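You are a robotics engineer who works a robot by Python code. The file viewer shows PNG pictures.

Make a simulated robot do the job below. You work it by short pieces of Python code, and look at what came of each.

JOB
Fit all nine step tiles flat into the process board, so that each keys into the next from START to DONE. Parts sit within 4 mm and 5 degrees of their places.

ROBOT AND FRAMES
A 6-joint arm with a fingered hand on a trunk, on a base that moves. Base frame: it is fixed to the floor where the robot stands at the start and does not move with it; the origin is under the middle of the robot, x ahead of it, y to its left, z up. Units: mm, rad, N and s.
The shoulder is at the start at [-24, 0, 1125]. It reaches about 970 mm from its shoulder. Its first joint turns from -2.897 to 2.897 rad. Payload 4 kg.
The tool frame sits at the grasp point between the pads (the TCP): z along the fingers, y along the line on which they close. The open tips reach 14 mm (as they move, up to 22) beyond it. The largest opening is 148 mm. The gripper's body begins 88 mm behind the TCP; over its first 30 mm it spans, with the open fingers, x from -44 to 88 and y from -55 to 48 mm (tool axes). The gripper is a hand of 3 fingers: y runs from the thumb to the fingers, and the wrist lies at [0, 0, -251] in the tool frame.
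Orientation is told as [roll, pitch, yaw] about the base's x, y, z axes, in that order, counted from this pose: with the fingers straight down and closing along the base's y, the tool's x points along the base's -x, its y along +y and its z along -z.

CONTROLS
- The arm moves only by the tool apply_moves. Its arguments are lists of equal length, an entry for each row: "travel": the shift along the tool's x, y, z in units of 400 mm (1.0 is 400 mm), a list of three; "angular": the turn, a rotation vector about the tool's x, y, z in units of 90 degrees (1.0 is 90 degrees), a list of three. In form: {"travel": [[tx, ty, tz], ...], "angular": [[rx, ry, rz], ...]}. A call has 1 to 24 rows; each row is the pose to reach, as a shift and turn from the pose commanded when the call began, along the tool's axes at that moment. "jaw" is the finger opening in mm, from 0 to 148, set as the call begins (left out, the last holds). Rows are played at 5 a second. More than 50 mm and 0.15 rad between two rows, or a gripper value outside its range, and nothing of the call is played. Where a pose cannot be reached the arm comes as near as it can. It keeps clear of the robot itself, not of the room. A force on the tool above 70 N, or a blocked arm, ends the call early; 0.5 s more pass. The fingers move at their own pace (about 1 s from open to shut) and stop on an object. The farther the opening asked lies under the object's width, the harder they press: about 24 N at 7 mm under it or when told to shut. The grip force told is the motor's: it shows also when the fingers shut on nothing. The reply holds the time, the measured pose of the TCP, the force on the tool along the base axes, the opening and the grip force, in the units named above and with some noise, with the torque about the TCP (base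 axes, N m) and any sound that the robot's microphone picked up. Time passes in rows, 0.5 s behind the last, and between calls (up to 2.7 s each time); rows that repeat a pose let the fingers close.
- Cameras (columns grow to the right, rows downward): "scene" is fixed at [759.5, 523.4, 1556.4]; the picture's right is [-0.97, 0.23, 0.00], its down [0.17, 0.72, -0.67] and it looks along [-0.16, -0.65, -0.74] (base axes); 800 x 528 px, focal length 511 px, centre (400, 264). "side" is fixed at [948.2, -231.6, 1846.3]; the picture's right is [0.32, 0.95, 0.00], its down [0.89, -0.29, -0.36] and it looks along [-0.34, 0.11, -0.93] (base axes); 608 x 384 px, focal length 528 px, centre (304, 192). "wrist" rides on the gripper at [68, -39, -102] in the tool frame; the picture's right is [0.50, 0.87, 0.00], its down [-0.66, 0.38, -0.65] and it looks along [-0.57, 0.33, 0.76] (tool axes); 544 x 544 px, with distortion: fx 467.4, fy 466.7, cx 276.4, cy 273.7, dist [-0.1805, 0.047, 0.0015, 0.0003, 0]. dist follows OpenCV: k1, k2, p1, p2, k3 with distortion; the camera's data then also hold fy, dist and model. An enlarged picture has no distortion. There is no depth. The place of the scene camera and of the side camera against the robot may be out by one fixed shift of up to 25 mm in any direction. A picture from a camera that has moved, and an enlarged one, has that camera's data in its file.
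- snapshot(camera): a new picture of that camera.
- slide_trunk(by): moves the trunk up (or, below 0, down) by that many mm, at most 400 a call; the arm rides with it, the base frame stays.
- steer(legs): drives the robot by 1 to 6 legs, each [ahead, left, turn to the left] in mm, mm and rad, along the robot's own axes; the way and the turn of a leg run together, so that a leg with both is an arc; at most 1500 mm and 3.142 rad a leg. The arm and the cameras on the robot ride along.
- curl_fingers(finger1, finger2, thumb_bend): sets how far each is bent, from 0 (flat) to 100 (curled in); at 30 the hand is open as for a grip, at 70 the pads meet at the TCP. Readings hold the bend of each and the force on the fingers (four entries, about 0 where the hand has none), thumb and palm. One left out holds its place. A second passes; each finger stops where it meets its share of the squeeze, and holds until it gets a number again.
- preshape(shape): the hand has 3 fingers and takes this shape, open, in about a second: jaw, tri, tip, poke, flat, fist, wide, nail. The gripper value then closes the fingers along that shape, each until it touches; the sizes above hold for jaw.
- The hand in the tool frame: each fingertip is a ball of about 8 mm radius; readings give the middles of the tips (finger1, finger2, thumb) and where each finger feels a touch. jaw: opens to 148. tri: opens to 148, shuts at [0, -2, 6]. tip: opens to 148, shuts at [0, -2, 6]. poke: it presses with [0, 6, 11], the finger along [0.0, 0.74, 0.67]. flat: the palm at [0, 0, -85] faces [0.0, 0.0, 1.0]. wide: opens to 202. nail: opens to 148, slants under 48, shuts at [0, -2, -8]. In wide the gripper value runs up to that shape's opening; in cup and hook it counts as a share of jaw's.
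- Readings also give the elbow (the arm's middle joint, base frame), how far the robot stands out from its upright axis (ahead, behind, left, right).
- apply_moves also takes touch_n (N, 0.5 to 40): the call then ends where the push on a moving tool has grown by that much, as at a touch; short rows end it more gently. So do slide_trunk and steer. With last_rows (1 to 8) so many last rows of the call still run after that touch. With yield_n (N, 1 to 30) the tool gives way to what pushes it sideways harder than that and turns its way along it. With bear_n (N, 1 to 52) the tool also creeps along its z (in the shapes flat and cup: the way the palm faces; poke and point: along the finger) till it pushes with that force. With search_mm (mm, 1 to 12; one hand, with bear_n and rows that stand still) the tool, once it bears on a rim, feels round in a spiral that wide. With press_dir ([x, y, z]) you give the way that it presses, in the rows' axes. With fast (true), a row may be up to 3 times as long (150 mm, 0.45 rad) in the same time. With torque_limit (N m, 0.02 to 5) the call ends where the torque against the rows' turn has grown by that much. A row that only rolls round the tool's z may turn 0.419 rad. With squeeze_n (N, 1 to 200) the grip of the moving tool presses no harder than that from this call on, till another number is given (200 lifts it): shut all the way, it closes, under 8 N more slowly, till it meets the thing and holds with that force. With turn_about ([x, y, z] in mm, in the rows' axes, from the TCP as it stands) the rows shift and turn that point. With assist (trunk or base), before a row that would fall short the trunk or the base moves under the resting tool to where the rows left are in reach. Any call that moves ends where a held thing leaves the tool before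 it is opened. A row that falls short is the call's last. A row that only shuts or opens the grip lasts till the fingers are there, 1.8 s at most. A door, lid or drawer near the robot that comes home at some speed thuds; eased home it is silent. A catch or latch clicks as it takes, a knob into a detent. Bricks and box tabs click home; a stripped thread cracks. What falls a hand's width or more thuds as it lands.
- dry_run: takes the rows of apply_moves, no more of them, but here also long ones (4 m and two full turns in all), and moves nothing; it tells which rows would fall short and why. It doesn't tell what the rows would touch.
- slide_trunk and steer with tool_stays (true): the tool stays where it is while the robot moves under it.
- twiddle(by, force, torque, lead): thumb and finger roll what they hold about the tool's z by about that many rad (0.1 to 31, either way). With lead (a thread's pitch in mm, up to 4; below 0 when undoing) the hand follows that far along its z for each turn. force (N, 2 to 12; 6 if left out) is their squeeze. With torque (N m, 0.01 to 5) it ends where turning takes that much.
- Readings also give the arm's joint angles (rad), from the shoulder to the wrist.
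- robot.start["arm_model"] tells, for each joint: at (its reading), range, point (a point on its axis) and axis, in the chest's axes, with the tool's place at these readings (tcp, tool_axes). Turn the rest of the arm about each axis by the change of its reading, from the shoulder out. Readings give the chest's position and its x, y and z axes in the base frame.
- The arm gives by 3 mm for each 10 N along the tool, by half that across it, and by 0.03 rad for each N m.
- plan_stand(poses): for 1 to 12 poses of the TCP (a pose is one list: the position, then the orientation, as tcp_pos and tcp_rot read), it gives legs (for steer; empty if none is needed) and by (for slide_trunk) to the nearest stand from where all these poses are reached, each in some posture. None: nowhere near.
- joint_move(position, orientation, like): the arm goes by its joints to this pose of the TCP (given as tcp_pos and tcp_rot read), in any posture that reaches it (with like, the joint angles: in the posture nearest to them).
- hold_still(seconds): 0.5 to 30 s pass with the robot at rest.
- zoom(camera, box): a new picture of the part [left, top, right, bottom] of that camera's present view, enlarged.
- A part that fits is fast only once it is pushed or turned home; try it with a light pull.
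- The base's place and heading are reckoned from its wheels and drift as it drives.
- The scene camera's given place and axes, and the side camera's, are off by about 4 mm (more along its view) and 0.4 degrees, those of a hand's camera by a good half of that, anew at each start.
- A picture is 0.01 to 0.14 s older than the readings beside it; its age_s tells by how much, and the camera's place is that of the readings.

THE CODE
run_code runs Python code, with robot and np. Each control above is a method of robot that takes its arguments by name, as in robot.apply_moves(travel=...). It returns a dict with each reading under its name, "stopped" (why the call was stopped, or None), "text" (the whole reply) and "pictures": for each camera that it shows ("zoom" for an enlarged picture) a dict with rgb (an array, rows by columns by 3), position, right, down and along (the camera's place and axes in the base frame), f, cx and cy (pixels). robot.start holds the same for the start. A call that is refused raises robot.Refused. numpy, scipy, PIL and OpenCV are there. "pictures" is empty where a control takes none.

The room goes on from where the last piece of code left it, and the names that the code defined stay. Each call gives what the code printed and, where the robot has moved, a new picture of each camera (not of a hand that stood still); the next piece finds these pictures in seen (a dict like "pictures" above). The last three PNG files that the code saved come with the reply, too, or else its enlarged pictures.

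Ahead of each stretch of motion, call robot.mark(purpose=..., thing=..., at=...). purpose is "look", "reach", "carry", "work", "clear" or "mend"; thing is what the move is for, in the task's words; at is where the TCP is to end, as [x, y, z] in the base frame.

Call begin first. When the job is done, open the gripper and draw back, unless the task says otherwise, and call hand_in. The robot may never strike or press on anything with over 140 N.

Request:
begin()

```text
The code runs in /workdir/runs/start0.
t: 0.0
tcp_pos: [383.0, -191.7, 1057.8]
tcp_rot: [-0.002, -0.001, 0.003]
wrist_force: [-0.4, -0.2, -0.7]
torque: [0.0, 0.0, -0.01]
opening: 147.8
grip_force: 0.0
shape: jaw
bend: [30.0, 30.0, 30.0]
finger forces: [0.1, 0.1, 0.1, 0.0, 0.1, 0.1]
fingertips: [[71.3, 40.7, 6.1], [-71.0, 41.2, 6.0], [0.4, -82.4, 6.4]]
joint angles: [0.468, 0.175, 0.0, 1.88, 0.072, 0.97, -2.077]
elbow: [115.4, -47.3, 1472.7]
trunk travel left (down, up): [-275.0, 42.0]
robot x, y, heading: [-1.7, -1.7, 0.0]
stands out: [466.0, 278.0, 355.0, 283.0]
chest position: [-54.9, -0.4, 1128.6]
chest axes: [[0.9912, 0.0, -0.1322], [0.0, 1.0, 0.0], [0.1322, 0.0, 0.9912]]
at 0 s; pictures: scene, wrist, side
```

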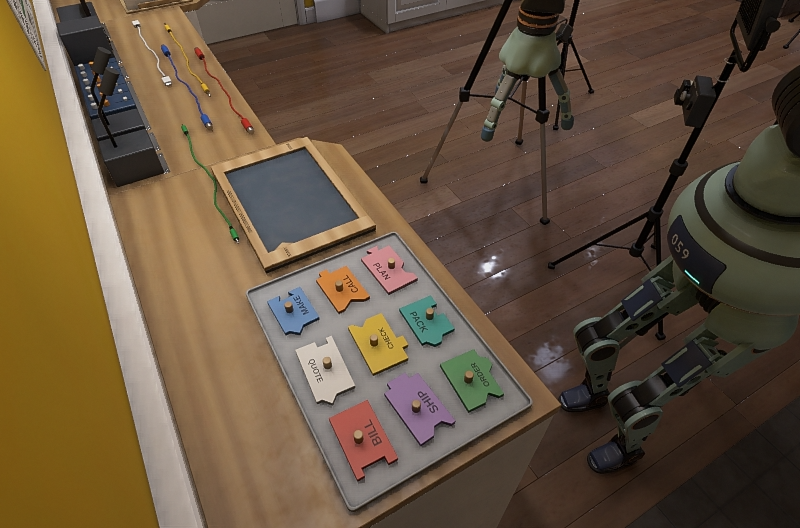

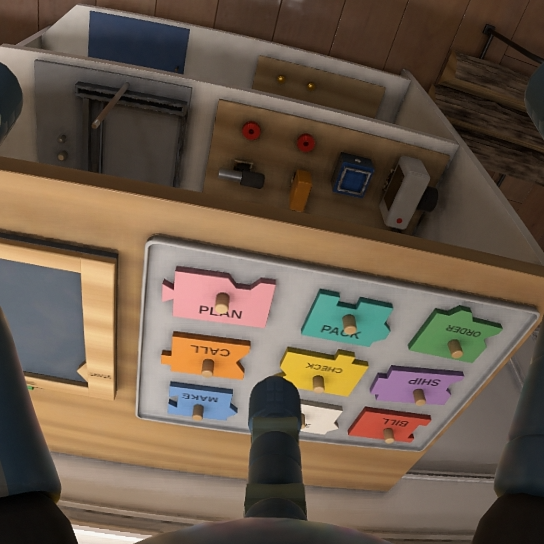

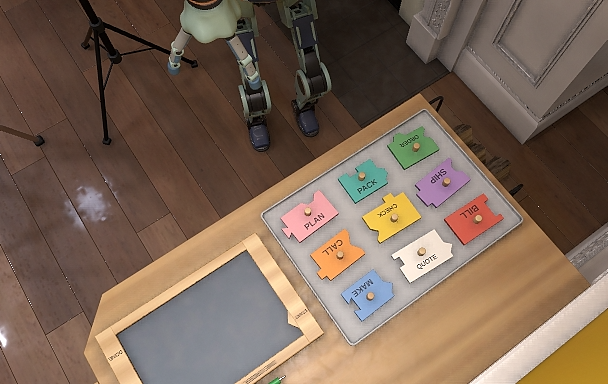

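```python
import numpy as np, cv2
from PIL import Image
print(robot.start.keys())
print(robot.start['text'])
print(robot.start['arm_model'])
for k,v in robot.start['pictures'].items():
    print(k,{a:(b if a!='rgb' else b.shape) for a,b in v.items()})
def save(name,p):
    Image.fromarray(np.asarray(p['rgb'] if isinstance(p,dict) else p).astype(np.uint8)).save(name)
r=robot.zoom(camera='side',box=[250,80,540,360]); z1=r['pictures']['zoom']; save('z1.png',z1)
print({a:(b if a!='rgb' else b.shape) for a,b in z1.items()})
r=robot.zoom(camera='side',box=[80,220,340,384]); z2=r['pictures']['zoom']; save('z2.png',z2)
r=robot.zoom(camera='scene',box=[200,120,390,290]); z3=r['pictures']['zoom']; save('z3.png',z3)
```

```text
dict_keys(['stopped', 'text', 't', 'tcp_pos', 'tcp_rot', 'wrist_force', 'torque', 'opening', 'grip_force', 'shape', 'bend', 'finger forces', 'fingertips', 'joint angles', 'elbow', 'trunk travel left (down, up)', 'robot x, y, heading', 'stands out', 'chest position', 'chest axes', 'pictures', 'arm_model'])
t: 0.0
tcp_pos: [383.0, -191.7, 1057.8]
tcp_rot: [-0.002, -0.001, 0.003]
wrist_force: [-0.4, -0.2, -0.7]
torque: [0.0, 0.0, -0.01]
opening: 147.8
grip_force: 0.0
shape: jaw
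bend: [30.0, 30.0, 30.0]
finger forces: [0.1, 0.1, 0.1, 0.0, 0.1, 0.1]
fingertips: [[71.3, 40.7, 6.1], [-71.0, 41.2, 6.0], [0.4, -82.4, 6.4]]
joint angles: [0.468, 0.175, 0.0, 1.88, 0.072, 0.97, -2.077]
elbow: [115.4, -47.3, 1472.7]
trunk travel left (down, up): [-275.0, 42.0]
robot x, y, heading: [-1.7, -1.7, 0.0]
stands out: [466.0, 278.0, 355.0, 283.0]
chest position: [-54.9, -0.4, 1128.6]
chest axes: [[0.9912, 0.0, -0.1322], [0.0, 1.0, 0.0], [0.1322, 0.0, 0.9912]]
{'at': [0.46792, 0.17383, 0.0, 1.88007, 0.07243, 0.9704, -2.07607], 'range': [[-2.86234, 2.86234], [-1.46608, 2.05949], [0.0, 0.0], [0.03491, 2.56563], [-2.86234, 2.86234], [-2.00713, 2.00713], [-3.00197, 3.00197]], 'point': [[30.0, 0.0, -167.5], [30.0, 0.0, 0.0], [47.3, -8.8, 110.6], [121.2, -46.1, 362.2], [224.4, -98.2, 344.5], [410.1, -192.1, 235.3], [419.4, -192.1, 165.9]], 'axis': [[0.0, 0.0, -1.0], [0.451, 0.8925, 0.0], [0.0, 0.0, 0.0], [0.451, 0.8925, 0.0], [0.7904, -0.3994, -0.4645], [0.4798, 0.875, 0.064], [0.1323, 0.0, -0.9912]], 'slides': [False, False, False, False, False, False, False], 'tcp': [443.3, -192.1, -13.1], 'tool_axes': [[-0.9912, 0.0, -0.1323], [0.0, 1.0, 0.0], [0.1323, 0.0, -0.9912]]}
scene {'position': array([ 759.5,  523.4, 1556.4]), 'right': array([-0.9722,  0.2343,  0.    ]), 'down': array([ 0.1739,  0.7216, -0.6701]), 'along': array([-0.157 , -0.6515, -0.7422]), 'f': 510.9, 'cx': 400.0, 'cy': 264.0, 'age_s': 0.014, 'rgb': (528, 800, 3)}
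wrist {'position': array([ 316. , -232.7, 1159. ]), 'right': array([-5.002e-01,  8.659e-01, -4.000e-04]), 'down': array([0.6551, 0.3787, 0.6537]), 'along': array([ 0.5663,  0.3267, -0.7567]), 'f': 467.4, 'cx': 276.4, 'cy': 273.7, 'fy': 466.7, 'dist': array([-0.1805,  0.047 ,  0.0015,  0.0003,  0.    ]), 'model': 'radial', 'age_s': 0.016, 'rgb': (544, 544, 3)}
side {'position': array([ 948.2, -231.6, 1846.3]), 'right': array([0.316 , 0.9488, 0.    ]), 'down': array([ 0.8856, -0.295 , -0.3588]), 'along': array([-0.3404,  0.1134, -0.9334]), 'f': 527.5, 'cx': 304.0, 'cy': 192.0, 'age_s': 0.041, 'rgb': (384, 608, 3)}
{'position': array([ 948.2, -231.6, 1846.3]), 'right': array([0.316 , 0.9488, 0.    ]), 'down': array([ 0.8856, -0.295 , -0.3588]), 'along': array([-0.3404,  0.1134, -0.9334]), 'f': 723.5, 'cx': 191.1, 'cy': 153.6, 'age_s': 0.041, 'rgb': (384, 608, 3)}
at 0 s; pictures: z1.png, z2.png, z3.png
```

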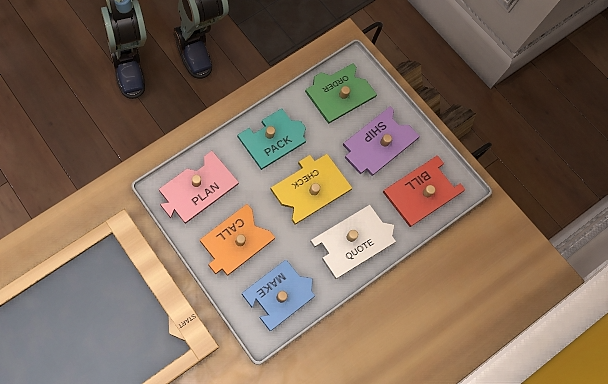

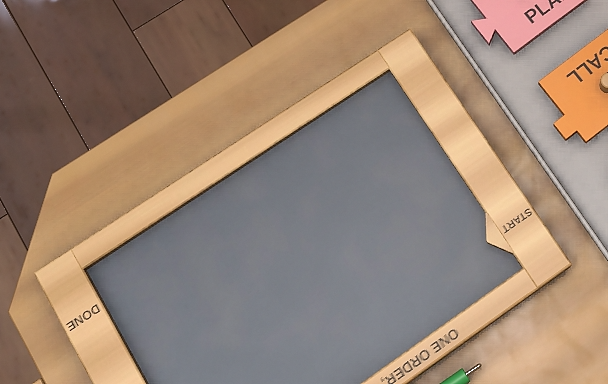

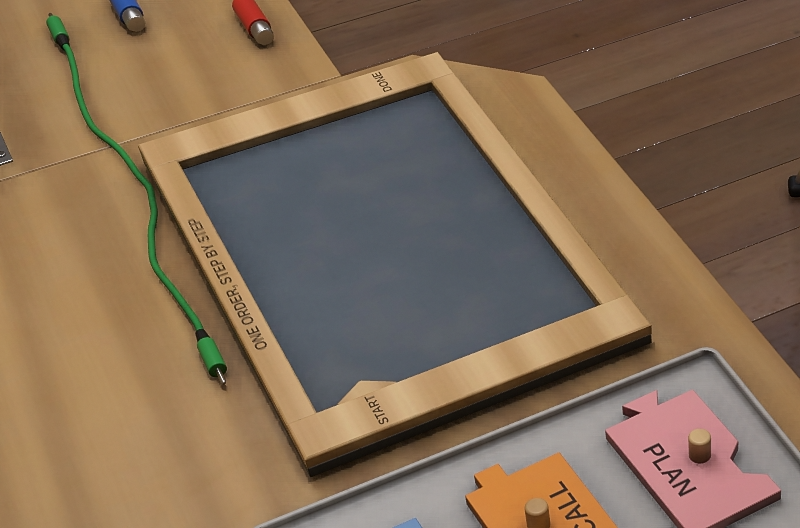

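```python
def proj(p,X):
    X=np.atleast_2d(np.asarray(X,float)); d=X-p['position']
    x=d@p['right']/(d@p['along']); y=d@p['down']/(d@p['along'])
    if 'dist' in p and p.get('dist') is not None:
        k1,k2,p1,p2,k3=p['dist']; r2=x*x+y*y; rad=1+k1*r2+k2*r2*r2+k3*r2**3
        x,y=x*rad+2*p1*x*y+p2*(r2+2*x*x), y*rad+p1*(r2+2*y*y)+2*p2*x*y
    return np.stack([p['f']*x+p['cx'],p.get('fy',p['f'])*y+p['cy']],-1)
def ray(p,uv):
    u,v=uv
    x=(u-p['cx'])/p['f']; y=(v-p['cy'])/p.get('fy',p['f'])
    if 'dist' in p and p.get('dist') is not None:
        k1,k2,p1,p2,k3=p['dist']; x0,y0=x,y
        for i in range(30):
            r2=x*x+y*y; rad=1+k1*r2+k2*r2*r2+k3*r2**3
            x,y=(x0-2*p1*x*y-p2*(r2+2*x*x))/rad,(y0-p1*(r2+2*y*y)-2*p2*x*y)/rad
    d=x*p['right']+y*p['down']+p['along']; return d/np.linalg.norm(d)
def onz(p,uv,z):
    d=ray(p,uv); return p['position']+d*(z-p['position'][2])/d[2]
def tri(obs):
    A=np.zeros((3,3)); b=np.zeros(3)
    for p,uv in obs:
        d=ray(p,uv); M=np.eye(3)-np.outer(d,d); A+=M; b+=M@p['position']
    X=np.linalg.solve(A,b)
    return X,[np.linalg.norm(np.cross(X-p['position'],ray(p,uv))) for p,uv in obs]
S=robot.start['pictures']
knob={'PLAN':((391,263),(307.5,211),(222,305)),'CALL':((339,286),(340,254),(207,368)),'MAKE':((288.5,306.5),(370.5,295.5),(197,414)),
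'PACK':((430,312),(362,175),(350,327)),'CHECK':((374,339),(394,218),(319,386)),'ORDER':((469,375),(417,146),(457,352)),'SHIP':((416,404),(447.5,182),(420,399)),'BILL':((358,435),(478.5,218),(389,438))}
for k,(a,b,c) in knob.items():
    print(k,tri([(S['scene'],a),(S['side'],b)]), tri([(S['scene'],a),(S['wrist'],c)]), tri([(S['side'],b),(S['wrist'],c)]))
r=robot.zoom(camera='side',box=[275,180,375,290]); save('z1.png',r['pictures']['zoom'])
print({a:(b if a!='rgb' else b.shape) for a,b in r['pictures']['zoom'].items()})
r=robot.zoom(camera='scene',box=[260,235,430,345]); save('z2.png',r['pictures']['zoom'])
r=robot.zoom(camera='wrist',box=[140,230,340,430]); save('z3.png',r['pictures']['zoom'])
```

```text
PLAN (array([ 622.34003685, -115.15552128,  836.77620813]), [np.float64(0.9671401896434385), np.float64(0.9671401896435199)]) (array([ 622.37953617, -117.95237132,  832.85126864]), [np.float64(0.31627673503594506), np.float64(0.316276735036004)]) (array([ 620.84914913, -116.55484174,  834.08582459]), [np.float64(1.638438710451538), np.float64(1.6384387104514624)])
CALL (array([727.05470422, -82.83023715, 835.98013142]), [np.float64(1.2380384017322392), np.float64(1.2380384017322563)]) (array([727.55458289, -87.7698578 , 828.80015156]), [np.float64(0.6682026697549931), np.float64(0.668202669754916)]) (array([725.1969295 , -85.03755282, 830.12213486]), [np.float64(2.915307049947614), np.float64(2.9153070499476335)])
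MAKE (array([821.51776638, -55.50813467, 837.80575264]), [np.float64(0.7229077385719184), np.float64(0.7229077385717646)]) (array([822.20703148, -60.12699084, 830.42286932]), [np.float64(1.0631934442612445), np.float64(1.0631934442612416)]) (array([820.52068972, -57.07954926, 830.71107202]), [np.float64(2.683792228960134), np.float64(2.683792228960244)])
PACK (array([583.52969365,  16.40269933, 840.20288834]), [np.float64(0.06857626825919674), np.float64(0.06857626825940746)]) (array([583.08765049,  10.39110729, 833.33733766]), [np.float64(1.6031296426717105), np.float64(1.6031296426715467)]) (array([583.43869   ,  13.75906973, 834.37915482]), [np.float64(4.288233987159427), np.float64(4.2882339871594155)])
CHECK (array([689.64885632,  45.44766062, 835.54672683]), [np.float64(0.47327310927137956), np.float64(0.4732731092714133)]) (array([689.01567931,  41.53475297, 830.44430261]), [np.float64(0.47476928888844855), np.float64(0.47476928888825654)]) (array([689.87470377,  44.508467  , 830.19993693]), [np.float64(2.541524090101833), np.float64(2.541524090101989)])
ORDER (array([557.78795132, 150.09909291, 840.58432201]), [np.float64(0.2707826518944383), np.float64(0.270782651894482)]) (array([557.47959479, 143.78450157, 831.68714119]), [np.float64(2.949424207980578), np.float64(2.9494242079807447)]) (array([558.62706347, 148.21662051, 832.56370565]), [np.float64(5.412138321001416), np.float64(5.412138321001344)])
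SHIP (array([652.37487132, 178.04102125, 839.57252213]), [np.float64(1.1149184151678229), np.float64(1.1149184151679177)]) (array([651.20824559, 171.61951951, 829.31994283]), [np.float64(1.8825882054916347), np.float64(1.8825882054915148)]) (array([653.36519281, 177.82147325, 828.91686425]), [np.float64(4.914377630972203), np.float64(4.914377630972422)])
BILL (array([745.17195446, 205.14261324, 840.0006777 ]), [np.float64(0.34745341000143143), np.float64(0.3474534100013799)]) (array([746.36251382, 199.45557544, 829.16467693]), [np.float64(1.3846963170030273), np.float64(1.384696317002953)]) (array([745.9231186 , 203.75275582, 831.11248076]), [np.float64(5.365147129608295), np.float64(5.365147129608167)])
{'position': array([ 948.2, -231.6, 1846.3]), 'right': array([0.316 , 0.9488, 0.    ]), 'down': array([ 0.8856, -0.295 , -0.3588]), 'along': array([-0.3404,  0.1134, -0.9334]), 'f': 1841.5, 'cx': 230.7, 'cy': 41.9, 'age_s': 0.041, 'rgb': (384, 608, 3)}
at 0 s; pictures: z1.png, z2.png, z3.png
```

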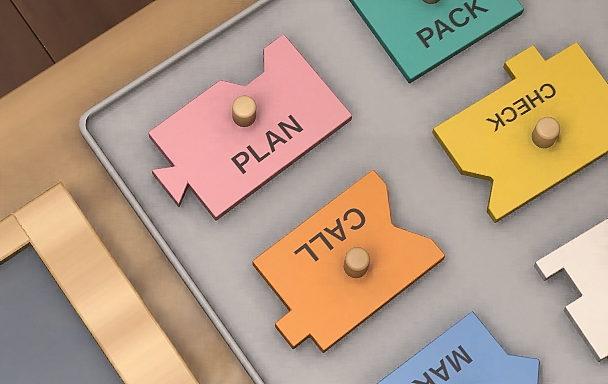

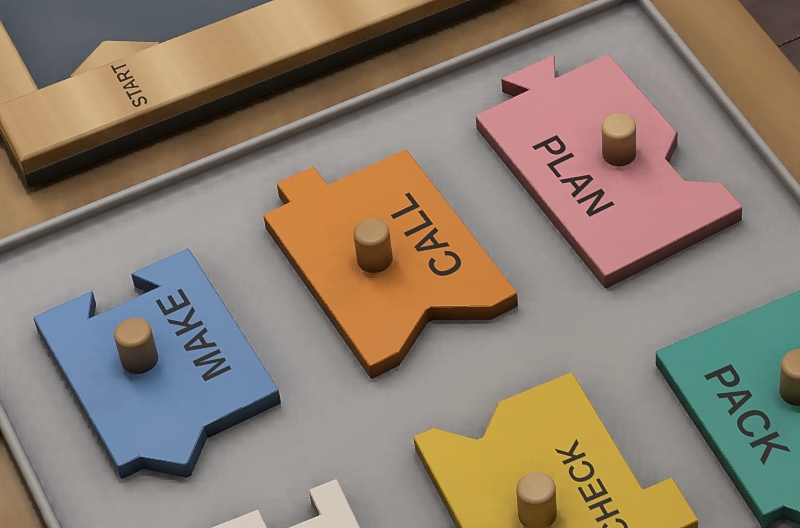

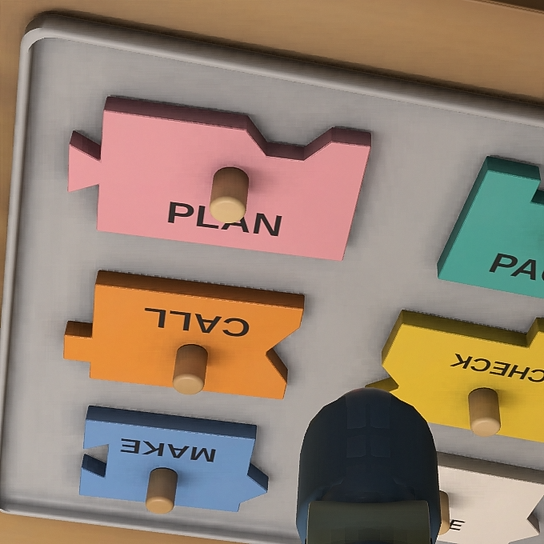

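```python
K0={'PLAN':(622,-115),'CALL':(727,-83),'MAKE':(821.5,-55.5),'PACK':(583.5,16),'CHECK':(690,45),'ORDER':(558,150),'SHIP':(652,178),'BILL':(745,205)}
K0['QUOTE']=tuple(tri([(S['scene'],(327,361)),(S['side'],(422,251))])[0][:2]); print(K0['QUOTE'])
def zoom_at(cam,X,mag,pic=None):
    p=pic or S[cam]; uv=proj(p,X)[0]; H,W=p['rgb'].shape[:2]
    w,h=W/mag/2,H/mag/2
    u=min(max(uv[0],w),W-w); v=min(max(uv[1],h),H-h)
    return robot.zoom(camera=cam,box=[int(round(u-w)),int(round(v-h)),int(round(u+w)),int(round(v+h))])['pictures']['zoom']
ZT={}
for k,(x,y) in K0.items():
    ZT[k]={'side':zoom_at('side',(x,y,820),5),'scene':zoom_at('scene',(x,y,820),5 if y<100 else 4)}
def rect(p,c,z,half,res=0.25,ang=0.0):
    # image: up = +x' , left = +y' ; x' turned by ang
    hx,hy=half if np.ndim(half) else (half,half)
    nx,ny=int(2*hx/res),int(2*hy/res)
    a=hx-(np.arange(nx)+0.5)*res; b=hy-(np.arange(ny)+0.5)*res
    A,B=np.meshgrid(a,b,indexing='ij')
    ca,sa=np.cos(ang),np.sin(ang)
    X=np.stack([c[0]+ca*A-sa*B,c[1]+sa*A+ca*B,np.full_like(A,z)],-1).reshape(-1,3)
    uv=proj(p,X).reshape(nx,ny,2).astype(np.float32)
    return cv2.remap(np.asarray(p['rgb']).astype(np.uint8),uv[...,0]-0.5,uv[...,1]-0.5,cv2.INTER_CUBIC)
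names=list(K0)
for cam in ['side','scene']:
    ims=[rect(ZT[k][cam],K0[k],818,(55,70),0.33,0.28) for k in names]
    save(f'r_{cam}.png',np.vstack([np.hstack(ims[i*3:i*3+3]) for i in range(3)]))
```

```text
(np.float64(771.7213540877516), np.float64(71.21611648355594))
at 0 s; pictures: r_side.png, r_scene.png
```

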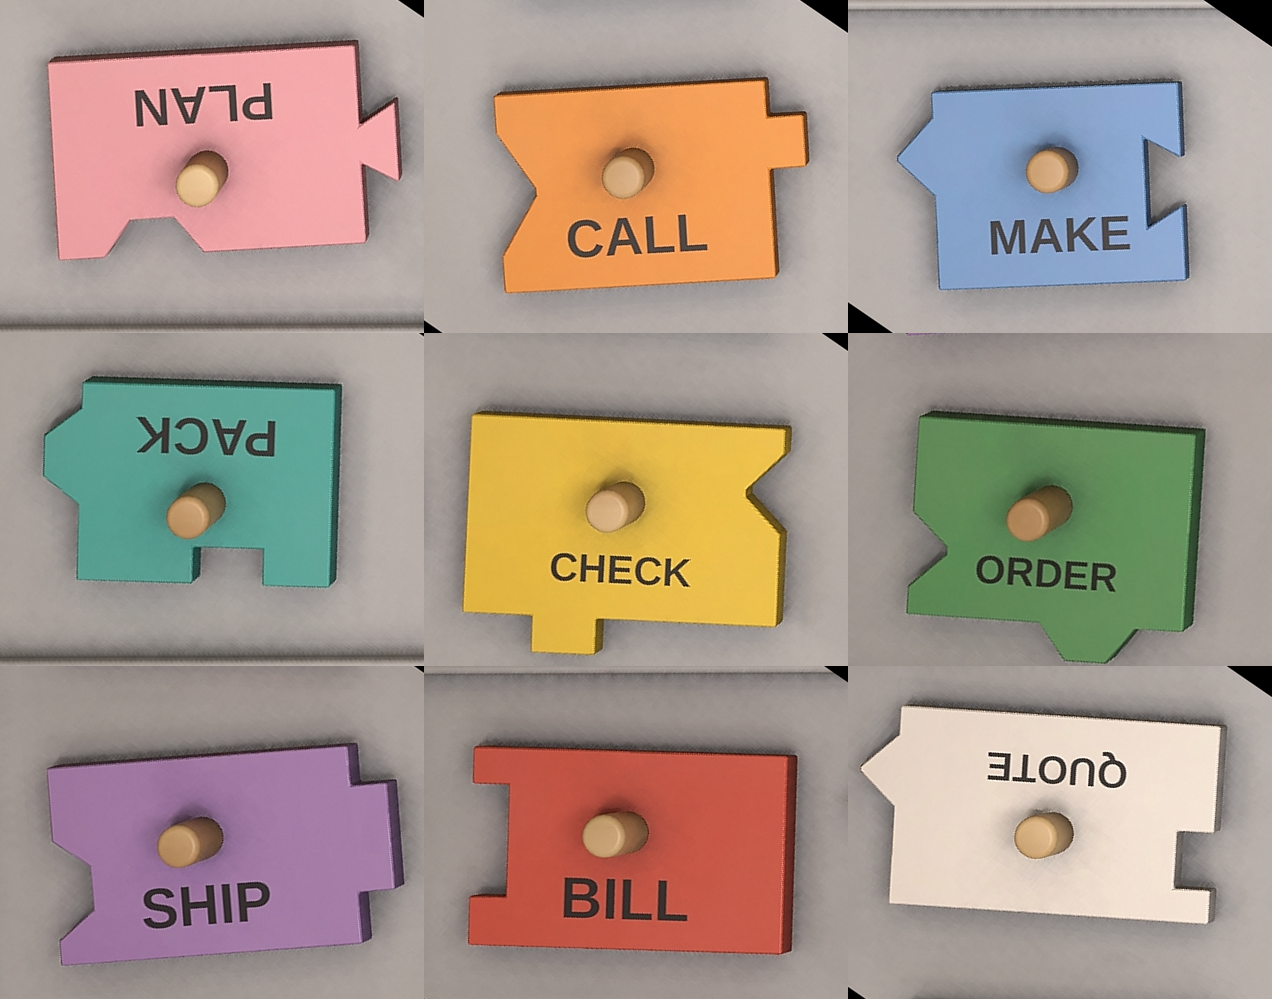

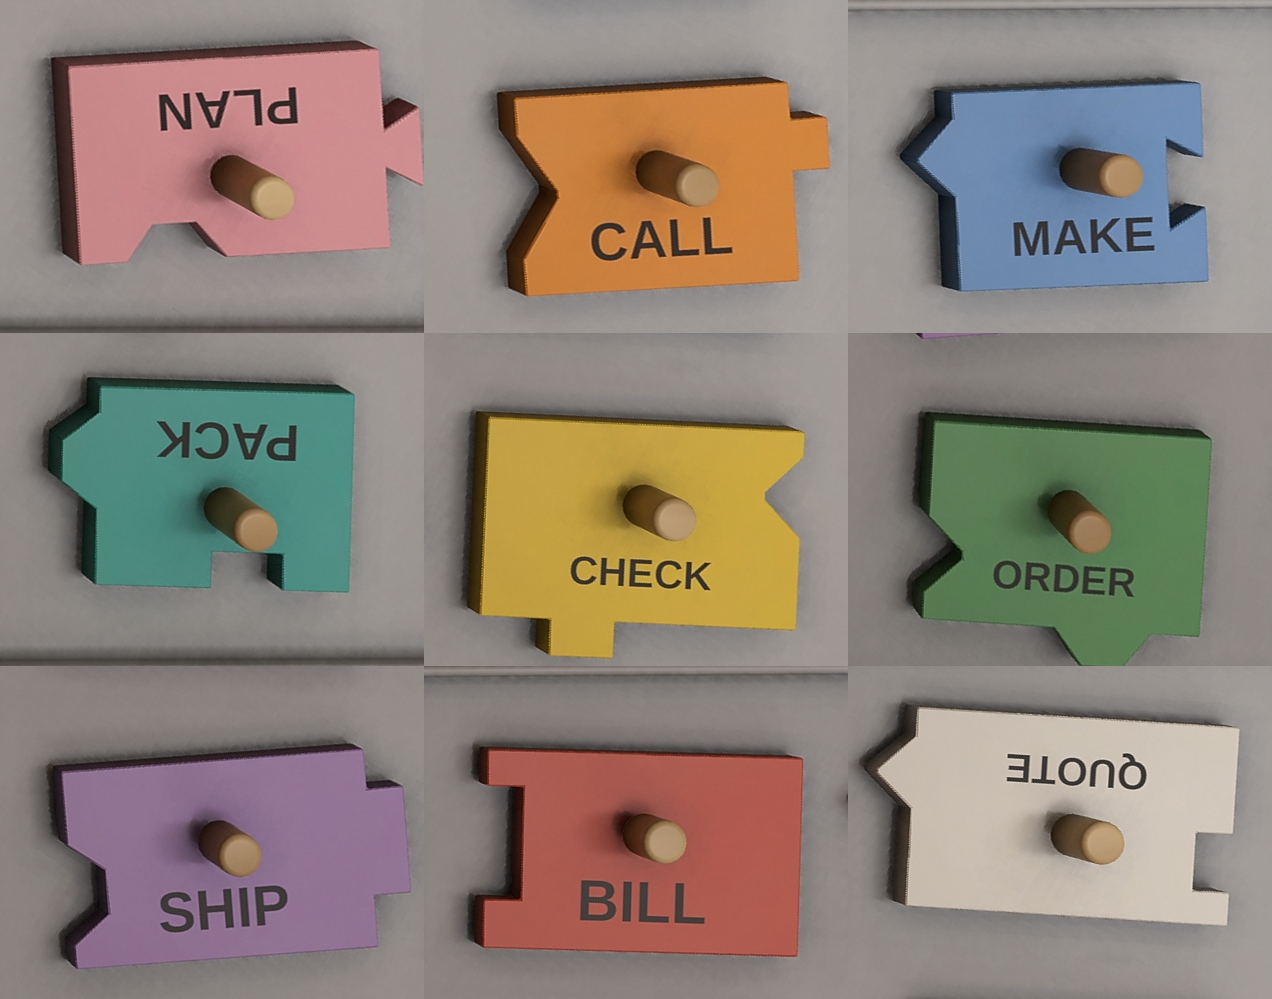

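```python
for n,(a,b) in {'in_start_far':((274.5,252),(304,334)),'in_start_near':((360.5,218),(247,248)),'in_done_near':((306,148),(116,335))}.items():
    print(n,tri([(S['scene'],a),(S['side'],b)]))
ZB={'side':robot.zoom(camera='side',box=[85,225,335,384])['pictures']['zoom'],'scene':robot.zoom(camera='scene',box=[195,130,395,275])['pictures']['zoom']}
ims=[rect(ZB[c],(765,-335),824,(160,200),0.5,0.28) for c in ['side','scene']]
save('b.png',np.vstack(ims))
ims=[rect(S[c],(600,-100),808,(450,650),1.5,0.0) for c in ['side','scene']]
save('t.png',np.vstack(ims))
```

```text
in_start_far (array([ 842.33127212, -199.17543359,  831.80583476]), [np.float64(5.4804200578858415), np.float64(5.48042005788623)])
in_start_near (array([ 656.45196928, -252.85769634,  835.86332424]), [np.float64(0.026926194249463166), np.float64(0.026926194249270532)])
in_done_near (array([ 738.13153576, -531.84931583,  830.97566559]), [np.float64(0.2912724569944229), np.float64(0.2912724569947248)])
at 0 s; pictures: b.png, t.png
```

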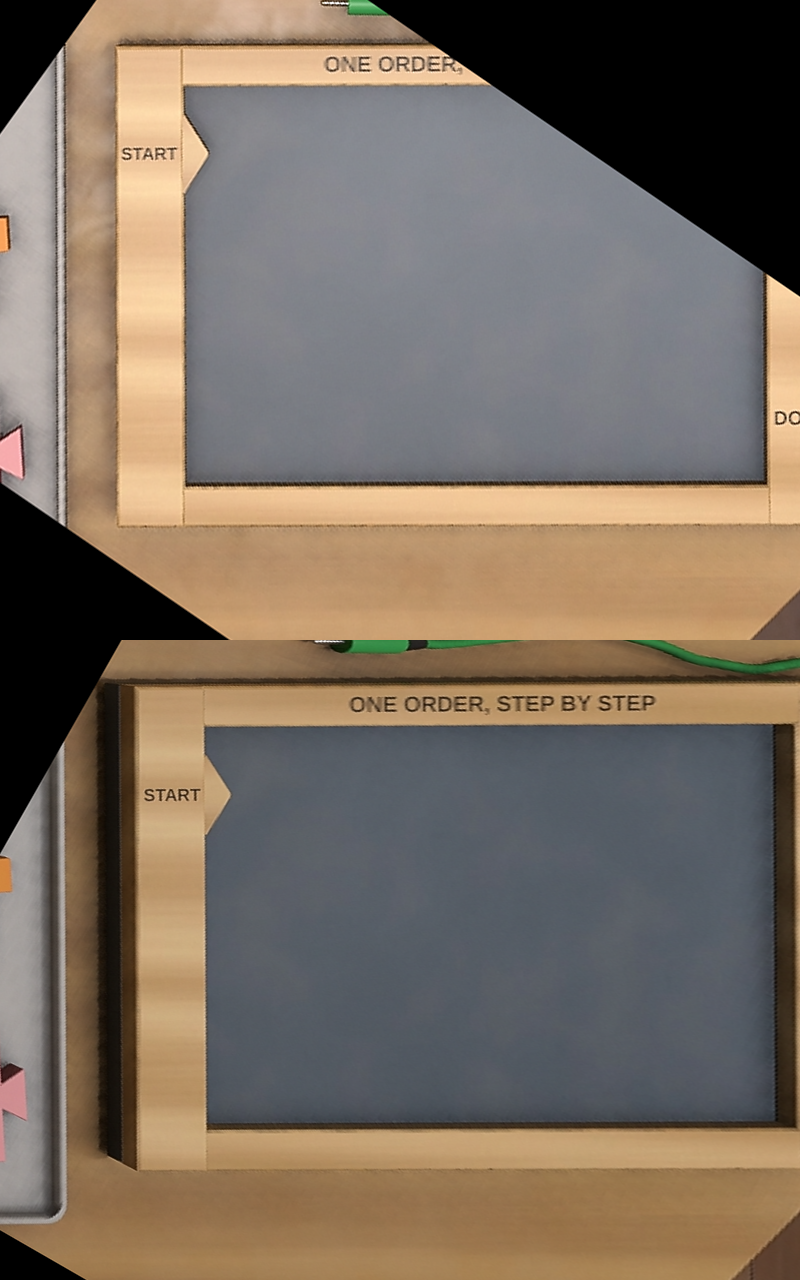

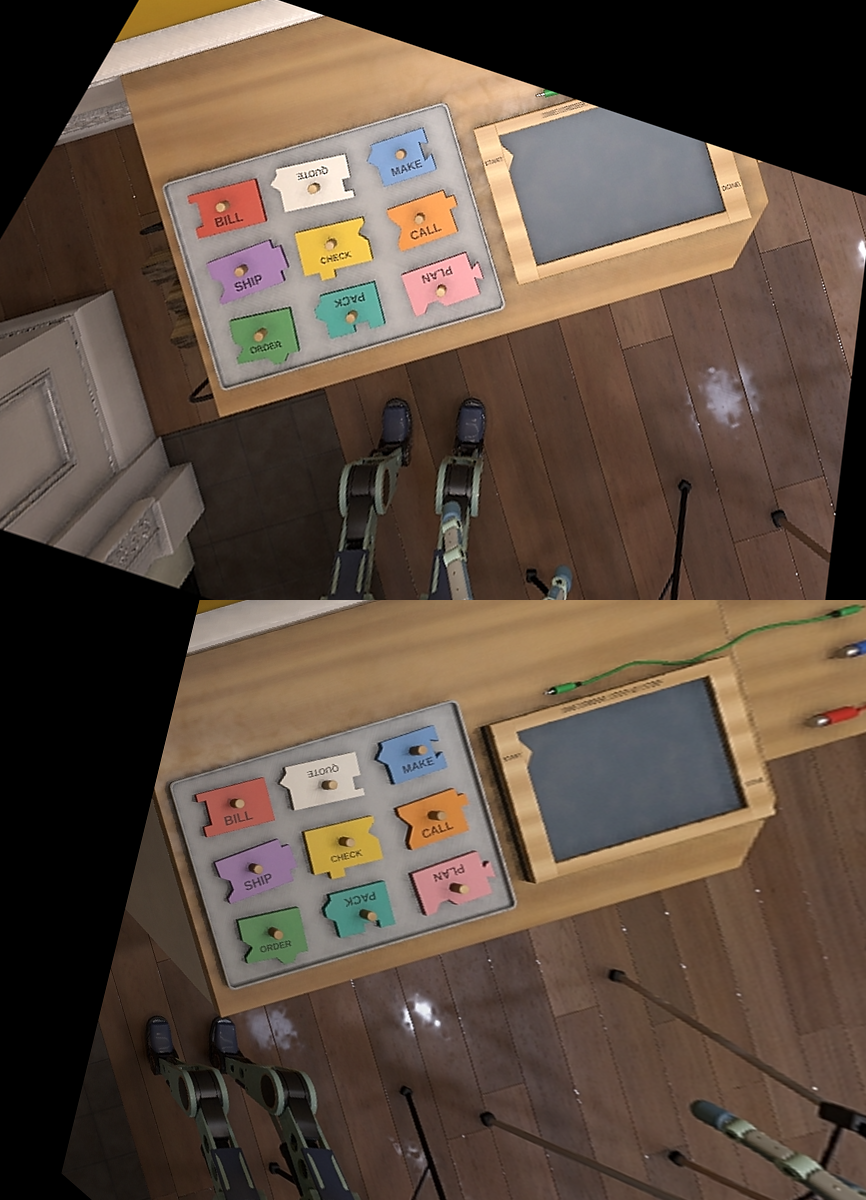

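```python
from scipy.ndimage import map_coordinates, gaussian_filter1d
from scipy.optimize import least_squares
PX={'PLAN':[(48,63),(356,44),(358,128),(396,100),(399,180),(361,163),(364,242),(205,251),(174,217),(130,220),(106,256),(59,259)],
'CALL':[(495,97),(765,81),(767,117),(804,115),(806,165),(770,169),(776,277),(505,292),(503,259),(537,193),(497,133)],
'MAKE':[(932,93),(1178,84),(1181,156),(1143,137),(1147,229),(1184,207),(1186,279),(939,289),(935,195),(897,159),(933,119)],
'PACK':[(83,383),(335,389),(330,586),(262,584),(263,548),(193,547),(192,582),(77,579),(78,501),(43,475),(44,436),(82,410)],
'CHECK':[(471,415),(785,429),(784,454),(746,494),(780,534),(777,626),(596,619),(595,654),(531,651),(532,616),(463,611)],
'ORDER':[(919,418),(1193,434),(1183,631),(1134,629),(1104,662),(1064,660),(1040,622),(906,612),(908,590),(945,554),(913,514)],
'SHIP':[(48,770),(346,747),(349,786),(388,783),(394,888),(357,892),(361,942),(62,965),(60,941),(94,910),(91,865),(53,842)],
'BILL':[(474,747),(787,757),(781,953),(468,943),(470,897),(506,897),(510,784),(473,783)],
'QUOTE':[(901,707),(1219,727),(1213,833),(1177,831),(1173,888),(1210,891),(1208,923),(889,903),(895,806),(860,769),(899,735)]}
def unrect(c,half,res,ang,uv,z):
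    hx,hy=half; a=hx-uv[1]*res; b=hy-uv[0]*res; ca,sa=np.cos(ang),np.sin(ang)
    return np.array([c[0]+ca*a-sa*b,c[1]+sa*a+ca*b,z])
P0={}
for i,k in enumerate(names):
    off=np.array([(i%3)*424,(i//3)*333])
    P0[k]=np.array([unrect(K0[k],(55,70),0.33,0.28,np.array(q)-off+0.5,818) for q in PX[k]])
def sample(p,X):
    uv=proj(p,X.reshape(-1,3)); im=np.asarray(p['rgb']).astype(np.float32)
    H,W=im.shape[:2]
    out=np.stack([map_coordinates(im[...,c],[uv[:,1]-0.5,uv[:,0]-0.5],order=1,mode='constant',cval=np.nan) for c in range(3)],-1)
    return out.reshape(X.shape[:-1]+(3,))
def edge_pts(p,a,b,inward,rng=2.0,seg=8,margin=2.0,thr=12):
    # a,b 3D ends; inward: unit 3D normal to the known face. returns pixel points on the edge
    L=np.linalg.norm(b-a); t=(b-a)/L
    if L<2*margin+1: return []
    n=max(1,int((L-2*margin)/seg)); es=np.linspace(margin,L-margin,n+1); s=np.arange(-rng-0.8,rng+0.81,0.1); out=[]
    for j in range(n):
        ts=np.linspace(es[j],es[j+1],24)
        X=a+ts[:,None,None]*t-s[None,:,None]*inward
        pr=sample(p,X)
        if np.isnan(pr).any(): continue
        pr=pr.mean(0)
        g=np.linalg.norm(gaussian_filter1d(pr,2.0,axis=0,order=1,mode='nearest'),axis=1)*10
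        pk=[i for i in range(6,len(s)-6) if g[i]>=g[i-1] and g[i]>g[i+1] and g[i]>max(thr,0.45*g[6:-6].max())]
        if not pk: continue
        i=pk[0]; d=0.5*(g[i-1]-g[i+1])/(g[i-1]-2*g[i]+g[i+1])
        out.append(a+ts.mean()*t-(s[i]+0.1*d)*inward)
    return out
def inw(P):
    x,y=P[:,0],P[:,1]; A=np.sum(x*np.roll(y,-1)-np.roll(x,-1)*y); out=[]
    for i in range(len(P)):
        t=P[(i+1)%len(P)]-P[i]; t=t/np.linalg.norm(t); out.append(np.sign(A)*np.array([-t[1],t[0],0]))
    return out
def refine(p,P,rng=1.5):
    N=inw(P); lines=[]
    for i in range(len(P)):
        a,b=P[i],P[(i+1)%len(P)]; q=np.array(edge_pts(p,a,b,N[i],rng,seg=4))
        if len(q)>=2:
            t=(b-a)/np.linalg.norm(b-a); s=(q-a)@t; o=(q-a)@N[i]
            if len(q)>=5:
                c=np.polyfit(s,o,1); 
                for _ in range(3):
                    e=abs(o-np.polyval(c,s)); m=e<=max(0.12,np.percentile(e,70)); c=np.polyfit(s[m],o[m],1)
            else: c=np.polyfit(s,o,1)
            a,b=a+c[1]*N[i],b+np.polyval(c,np.linalg.norm(b-a))*N[i]
        lines.append((a,b))
    Q=[]
    for i in range(len(P)):
        (a,b),(c,d)=lines[i-1],lines[i]
        u=np.linalg.solve(np.array([(b-a)[:2],-(d-c)[:2]]).T,(c-a)[:2]); Q.append(a+u[0]*(b-a))
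    return np.array(Q)
def toz(p,P,z): return np.array([p['position']+(X-p['position'])*(z-p['position'][2])/(X[2]-p['position'][2]) for X in P])
PS={};PC={}
for k in names:
    PS[k]=refine(ZT[k]['side'],refine(ZT[k]['side'],P0[k]))
    G=toz(S['side'],PS[k],824.5)
    # coarse shift by edge strength
    best=None
    for dx in np.arange(-4,4.1,0.5):
        for dy in np.arange(-4,4.1,0.5):
            Q=G+[dx,dy,0]; N=inw(Q); sc=0
            A=np.array([Q[i]+(Q[(i+1)%len(Q)]-Q[i])*f for i in range(len(Q)) for f in (0.3,0.5,0.7)]); NN=np.repeat(np.array(N),3,0)
            ci=sample(ZT[k]['scene'],A+0.7*NN); co=sample(ZT[k]['scene'],A-0.7*NN); med=np.nanmedian(ci,0)
            sc=np.nansum(np.minimum(np.linalg.norm(co-med,axis=1),40)-np.minimum(np.linalg.norm(ci-med,axis=1),40))
            if best is None or sc>best[0]: best=(sc,dx,dy)
    PC[k]=refine(ZT[k]['scene'],refine(ZT[k]['scene'],G+[best[1],best[2],0]))
    T=[tri([(S['side'],proj(S['side'],a)[0]),(S['scene'],proj(S['scene'],b)[0])]) for a,b in zip(PS[k],PC[k])]
    print(k,best[1:],np.round(np.mean([t[0] for t in T],0),1),np.round(np.std([t[0][2] for t in T]),2),np.round(np.mean([t[1][0] for t in T]),2))
def draw(p,P,c,z,half,res,ang,extra=()):
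    im=rect(p,c,z,half,res,ang).copy(); ca,sa=np.cos(ang),np.sin(ang)
    for Q in [P]+list(extra):
        Q=toz(p,Q,z); d=Q[:,:2]-np.array(c[:2]); a=ca*d[:,0]+sa*d[:,1]; b=-sa*d[:,0]+ca*d[:,1]
        uv=np.stack([(half[1]-b)/res-0.5,(half[0]-a)/res-0.5],-1)
        cv2.polylines(im,[np.round(uv*16).astype(np.int32)],True,(0,255,255),1,cv2.LINE_AA,4)
    return im
for cam,PP in [('side',PS),('scene',PC)]:
    ims=[draw(ZT[k][cam],PP[k],K0[k],824,(55,70),0.33,0.28) for k in names]
    save(f'r_{cam}.png',np.vstack([np.hstack(ims[i*3:i*3+3]) for i in range(3)]))
```

```text
PLAN (np.float64(0.0), np.float64(-1.5)) [ 624.1 -127.6  825.8] 0.4 0.16
CALL (np.float64(0.0), np.float64(-1.0)) [728.7 -91.1 825.7] 0.32 0.16
MAKE (np.float64(0.0), np.float64(-1.0)) [819.4 -57.5 825.5] 0.37 0.19
PACK (np.float64(-1.0), np.float64(-0.5)) [580.8  28.7 824.9] 0.29 0.33
CHECK (np.float64(-0.5), np.float64(0.0)) [674.7  36.5 824.7] 0.22 0.22
ORDER (np.float64(-0.5), np.float64(0.0)) [533.6 150.6 824.1] 0.59 0.33
SHIP (np.float64(-1.0), np.float64(0.5)) [645.  171.5 823.8] 0.26 0.3
BILL (np.float64(-1.0), np.float64(0.5)) [735.  225.7 823.8] 0.27 0.31
QUOTE (np.float64(-0.5), np.float64(0.0)) [776.9  70.9 824.5] 0.23 0.1
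at 0 s; pictures: r_side.png, r_scene.png
```

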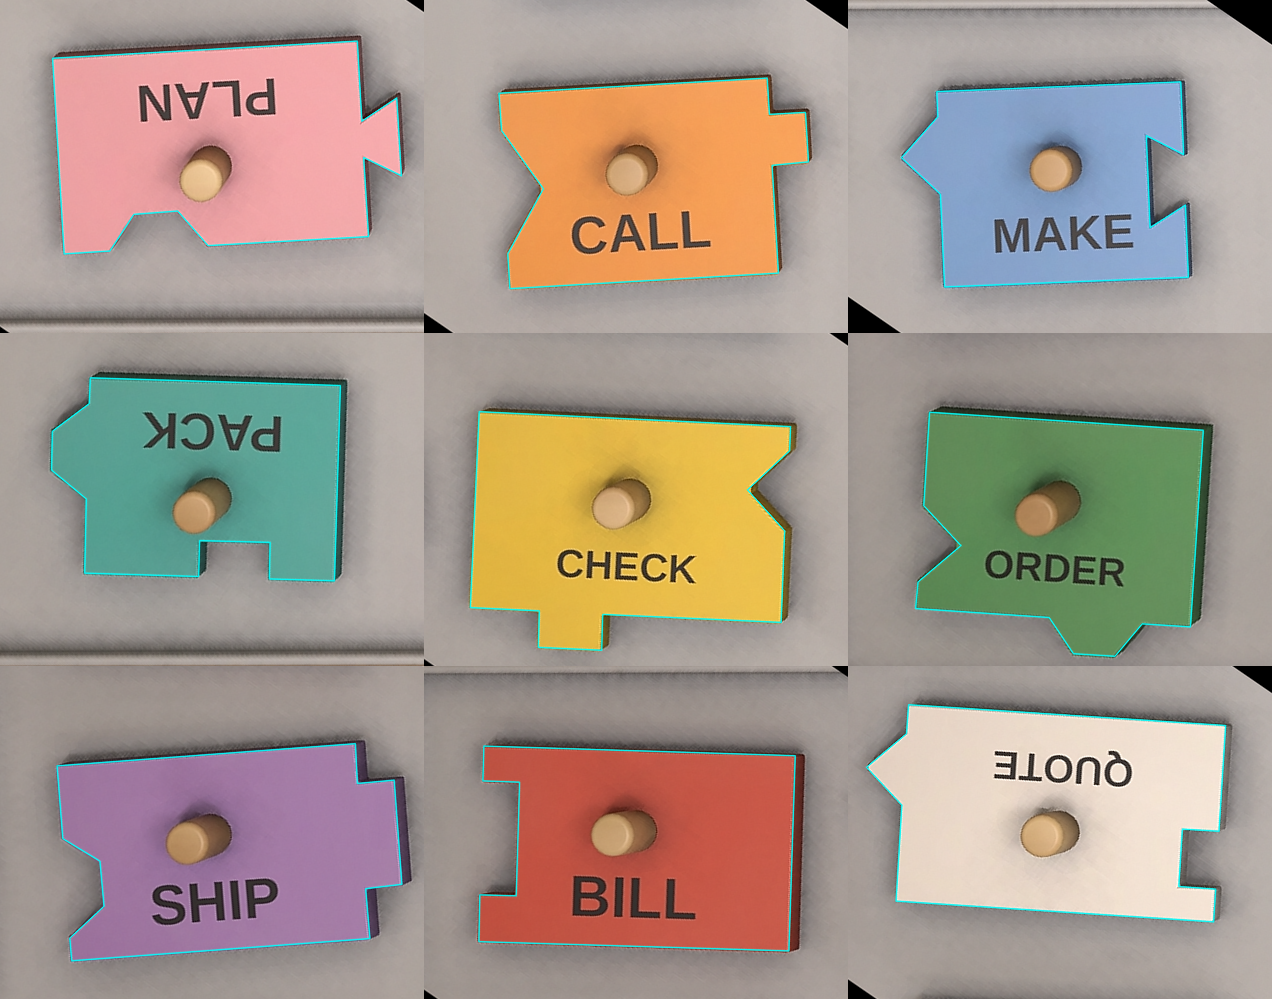

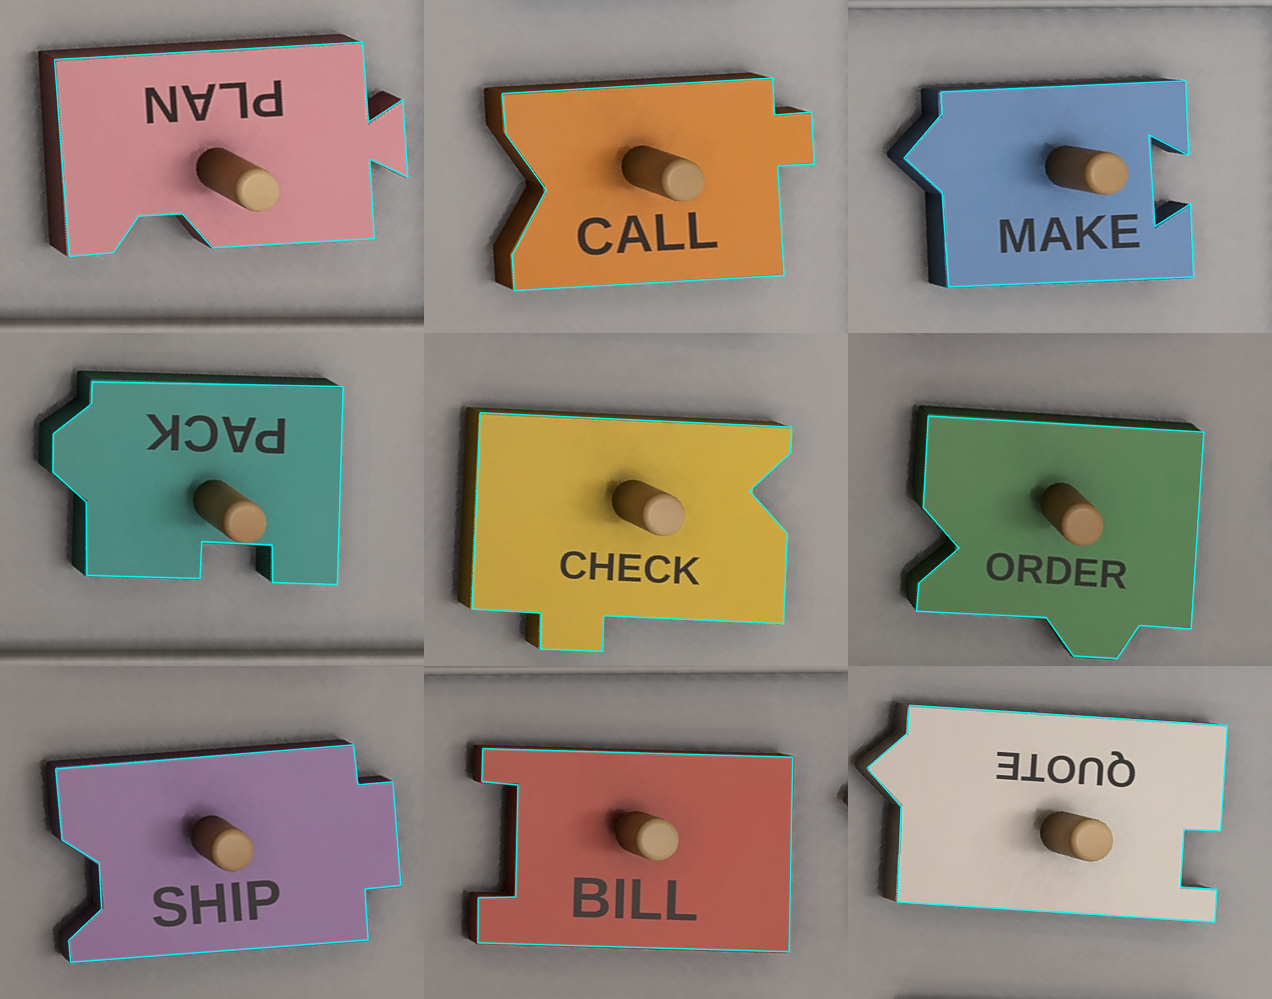

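```python
ZTOP=825.0
# rectangle corners (index order: top-left, top-right, bottom-right, bottom-left in the rectified view)
RC={'PLAN':(0,1,6,11),'CALL':(0,1,6,7),'MAKE':(0,1,6,7),'PACK':(0,1,2,7),'CHECK':(0,1,5,10),'ORDER':(0,1,2,7),'SHIP':(0,1,6,7),'BILL':(0,1,2,3),'QUOTE':(0,1,6,7)}
FLIP={'PLAN','PACK','QUOTE'}
def R2(a): return np.array([[np.cos(a),-np.sin(a)],[np.sin(a),np.cos(a)]])
LOC={};POSE={}
# local frame: a = text up, b = text left (like base x,y); pose=(x,y,angle)
for k in names:
    res=[]
    for cam,PP in [('side',PS),('scene',PC)]:
        P=toz(S[cam],PP[k],ZTOP)[:,:2]; tl,tr,br,bl=P[list(RC[k])]
        c=(tl+tr+br+bl)/4; l=(tl-tr+bl-br); u=(tl-bl+tr-br)
        v=u+np.array([l[1],-l[0]])*1.5; ang=np.arctan2(v[1],v[0])
        if k in FLIP: ang+=np.pi
        L=(P-c)@R2(ang); res.append((c,ang,L))
        print(k,cam,np.round(c,1),round(ang,4),'w',round(np.linalg.norm(l)/2,2),'h',round(np.linalg.norm(u)/2,2))
    LOC[k]=(res[0][2]+res[1][2])/2; POSE[k]=np.r_[(res[0][0]+res[1][0])/2,(res[0][1]+res[1][1])/2]
    print(np.round(LOC[k],1).tolist())
# board
ZB2={'side':robot.zoom(camera='side',box=[85,225,335,384])['pictures']['zoom'],'scene':robot.zoom(camera='scene',box=[205,130,385,275])['pictures']['zoom']}
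ims=[rect(ZB[c],(765,-345),834,(130,200),0.4,0.28) for c in ['side','scene']]
save('b.png',np.vstack(ims))
```

```text
PLAN side [ 628.3 -112.9] 3.4786 w 100.56 h 64.59
PLAN scene [ 628.  -113.5] 3.4821 w 101.16 h 64.97
[[-32.5, -50.7], [-32.3, 50.4], [-5.8, 50.6], [-12.7, 62.5], [13.0, 62.5], [6.3, 50.4], [32.4, 50.4], [32.3, -2.8], [20.5, -12.1], [20.5, -26.5], [32.1, -35.3], [32.3, -50.2]]
CALL side [722.2 -85.4] 0.337 w 88.63 h 64.48
CALL scene [722.1 -86.1] 0.3375 w 89.17 h 65.1
[[32.4, 44.5], [32.4, -44.4], [20.3, -44.4], [20.4, -56.5], [3.6, -56.5], [3.4, -44.4], [-32.4, -44.5], [-32.4, 44.4], [-20.8, 44.4], [0.0, 31.8], [19.5, 44.2]]
MAKE side [816.2 -58.1] 0.3197 w 80.45 h 64.44
MAKE scene [816.5 -58.6] 0.3218 w 80.71 h 64.45
[[32.2, 40.2], [32.3, -40.3], [8.0, -40.3], [15.1, -27.9], [-15.2, -28.3], [-8.3, -40.3], [-32.2, -40.3], [-32.2, 40.3], [-1.3, 40.8], [10.8, 53.0], [24.4, 40.3]]
PACK side [590.3  17.5] 3.3912 w 82.43 h 64.4
PACK scene [589.6  17.4] 3.3939 w 82.62 h 64.5
[[-32.0, -41.3], [-32.4, 41.3], [32.4, 41.2], [32.4, 19.9], [20.2, 19.5], [20.0, -3.7], [32.0, -3.8], [32.0, -41.2], [7.8, -41.8], [-1.6, -53.3], [-14.3, -53.5], [-24.2, -41.4]]
CHECK side [684.2  45. ] 0.2325 w 102.69 h 64.65
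CHECK scene [683.8  45.3] 0.2348 w 102.76 h 64.78
[[32.4, 51.5], [32.3, -51.3], [24.1, -51.4], [10.8, -38.2], [-2.4, -51.2], [-32.4, -51.4], [-32.5, 7.7], [-44.3, 7.5], [-44.4, 28.2], [-32.5, 28.5], [-32.3, 51.3]]
ORDER side [552.1 147.9] 0.2133 w 90.62 h 64.91
ORDER scene [551.2 148.5] 0.2182 w 90.8 h 64.67
[[32.3, 45.3], [32.5, -45.4], [-32.5, -45.3], [-32.5, -28.8], [-43.8, -21.4], [-43.8, -7.3], [-32.1, 1.9], [-32.3, 45.4], [-23.3, 45.2], [-10.7, 32.3], [1.8, 45.1]]
SHIP side [646.2 175.4] 0.3544 w 98.62 h 64.43
SHIP scene [645.4 176.6] 0.3571 w 98.38 h 64.19
[[32.1, 49.3], [32.2, -49.3], [19.0, -49.3], [19.2, -61.2], [-15.2, -61.2], [-15.5, -49.2], [-32.2, -49.2], [-32.1, 49.2], [-24.7, 49.3], [-15.2, 37.5], [-0.1, 37.4], [8.3, 49.1]]
BILL side [740.2 202.9] 0.25 w 102.47 h 64.46
BILL scene [739.4 204. ] 0.2535 w 102.36 h 64.06
[[32.2, 51.3], [32.1, -51.1], [-32.2, -51.3], [-32.1, 51.1], [-16.9, 51.3], [-16.6, 39.2], [20.6, 39.3], [21.0, 51.3]]
QUOTE side [778.1  72.4] 3.357 w 104.84 h 64.87
QUOTE scene [777.9  72.9] 3.3585 w 104.81 h 64.94
[[-32.5, -52.5], [-32.4, 52.4], [2.4, 52.4], [2.6, 40.3], [21.6, 40.3], [21.7, 52.4], [32.5, 52.4], [32.4, -52.4], [0.9, -52.9], [-11.0, -65.0], [-23.1, -52.5]]
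at 0 s; pictures: b.png
```

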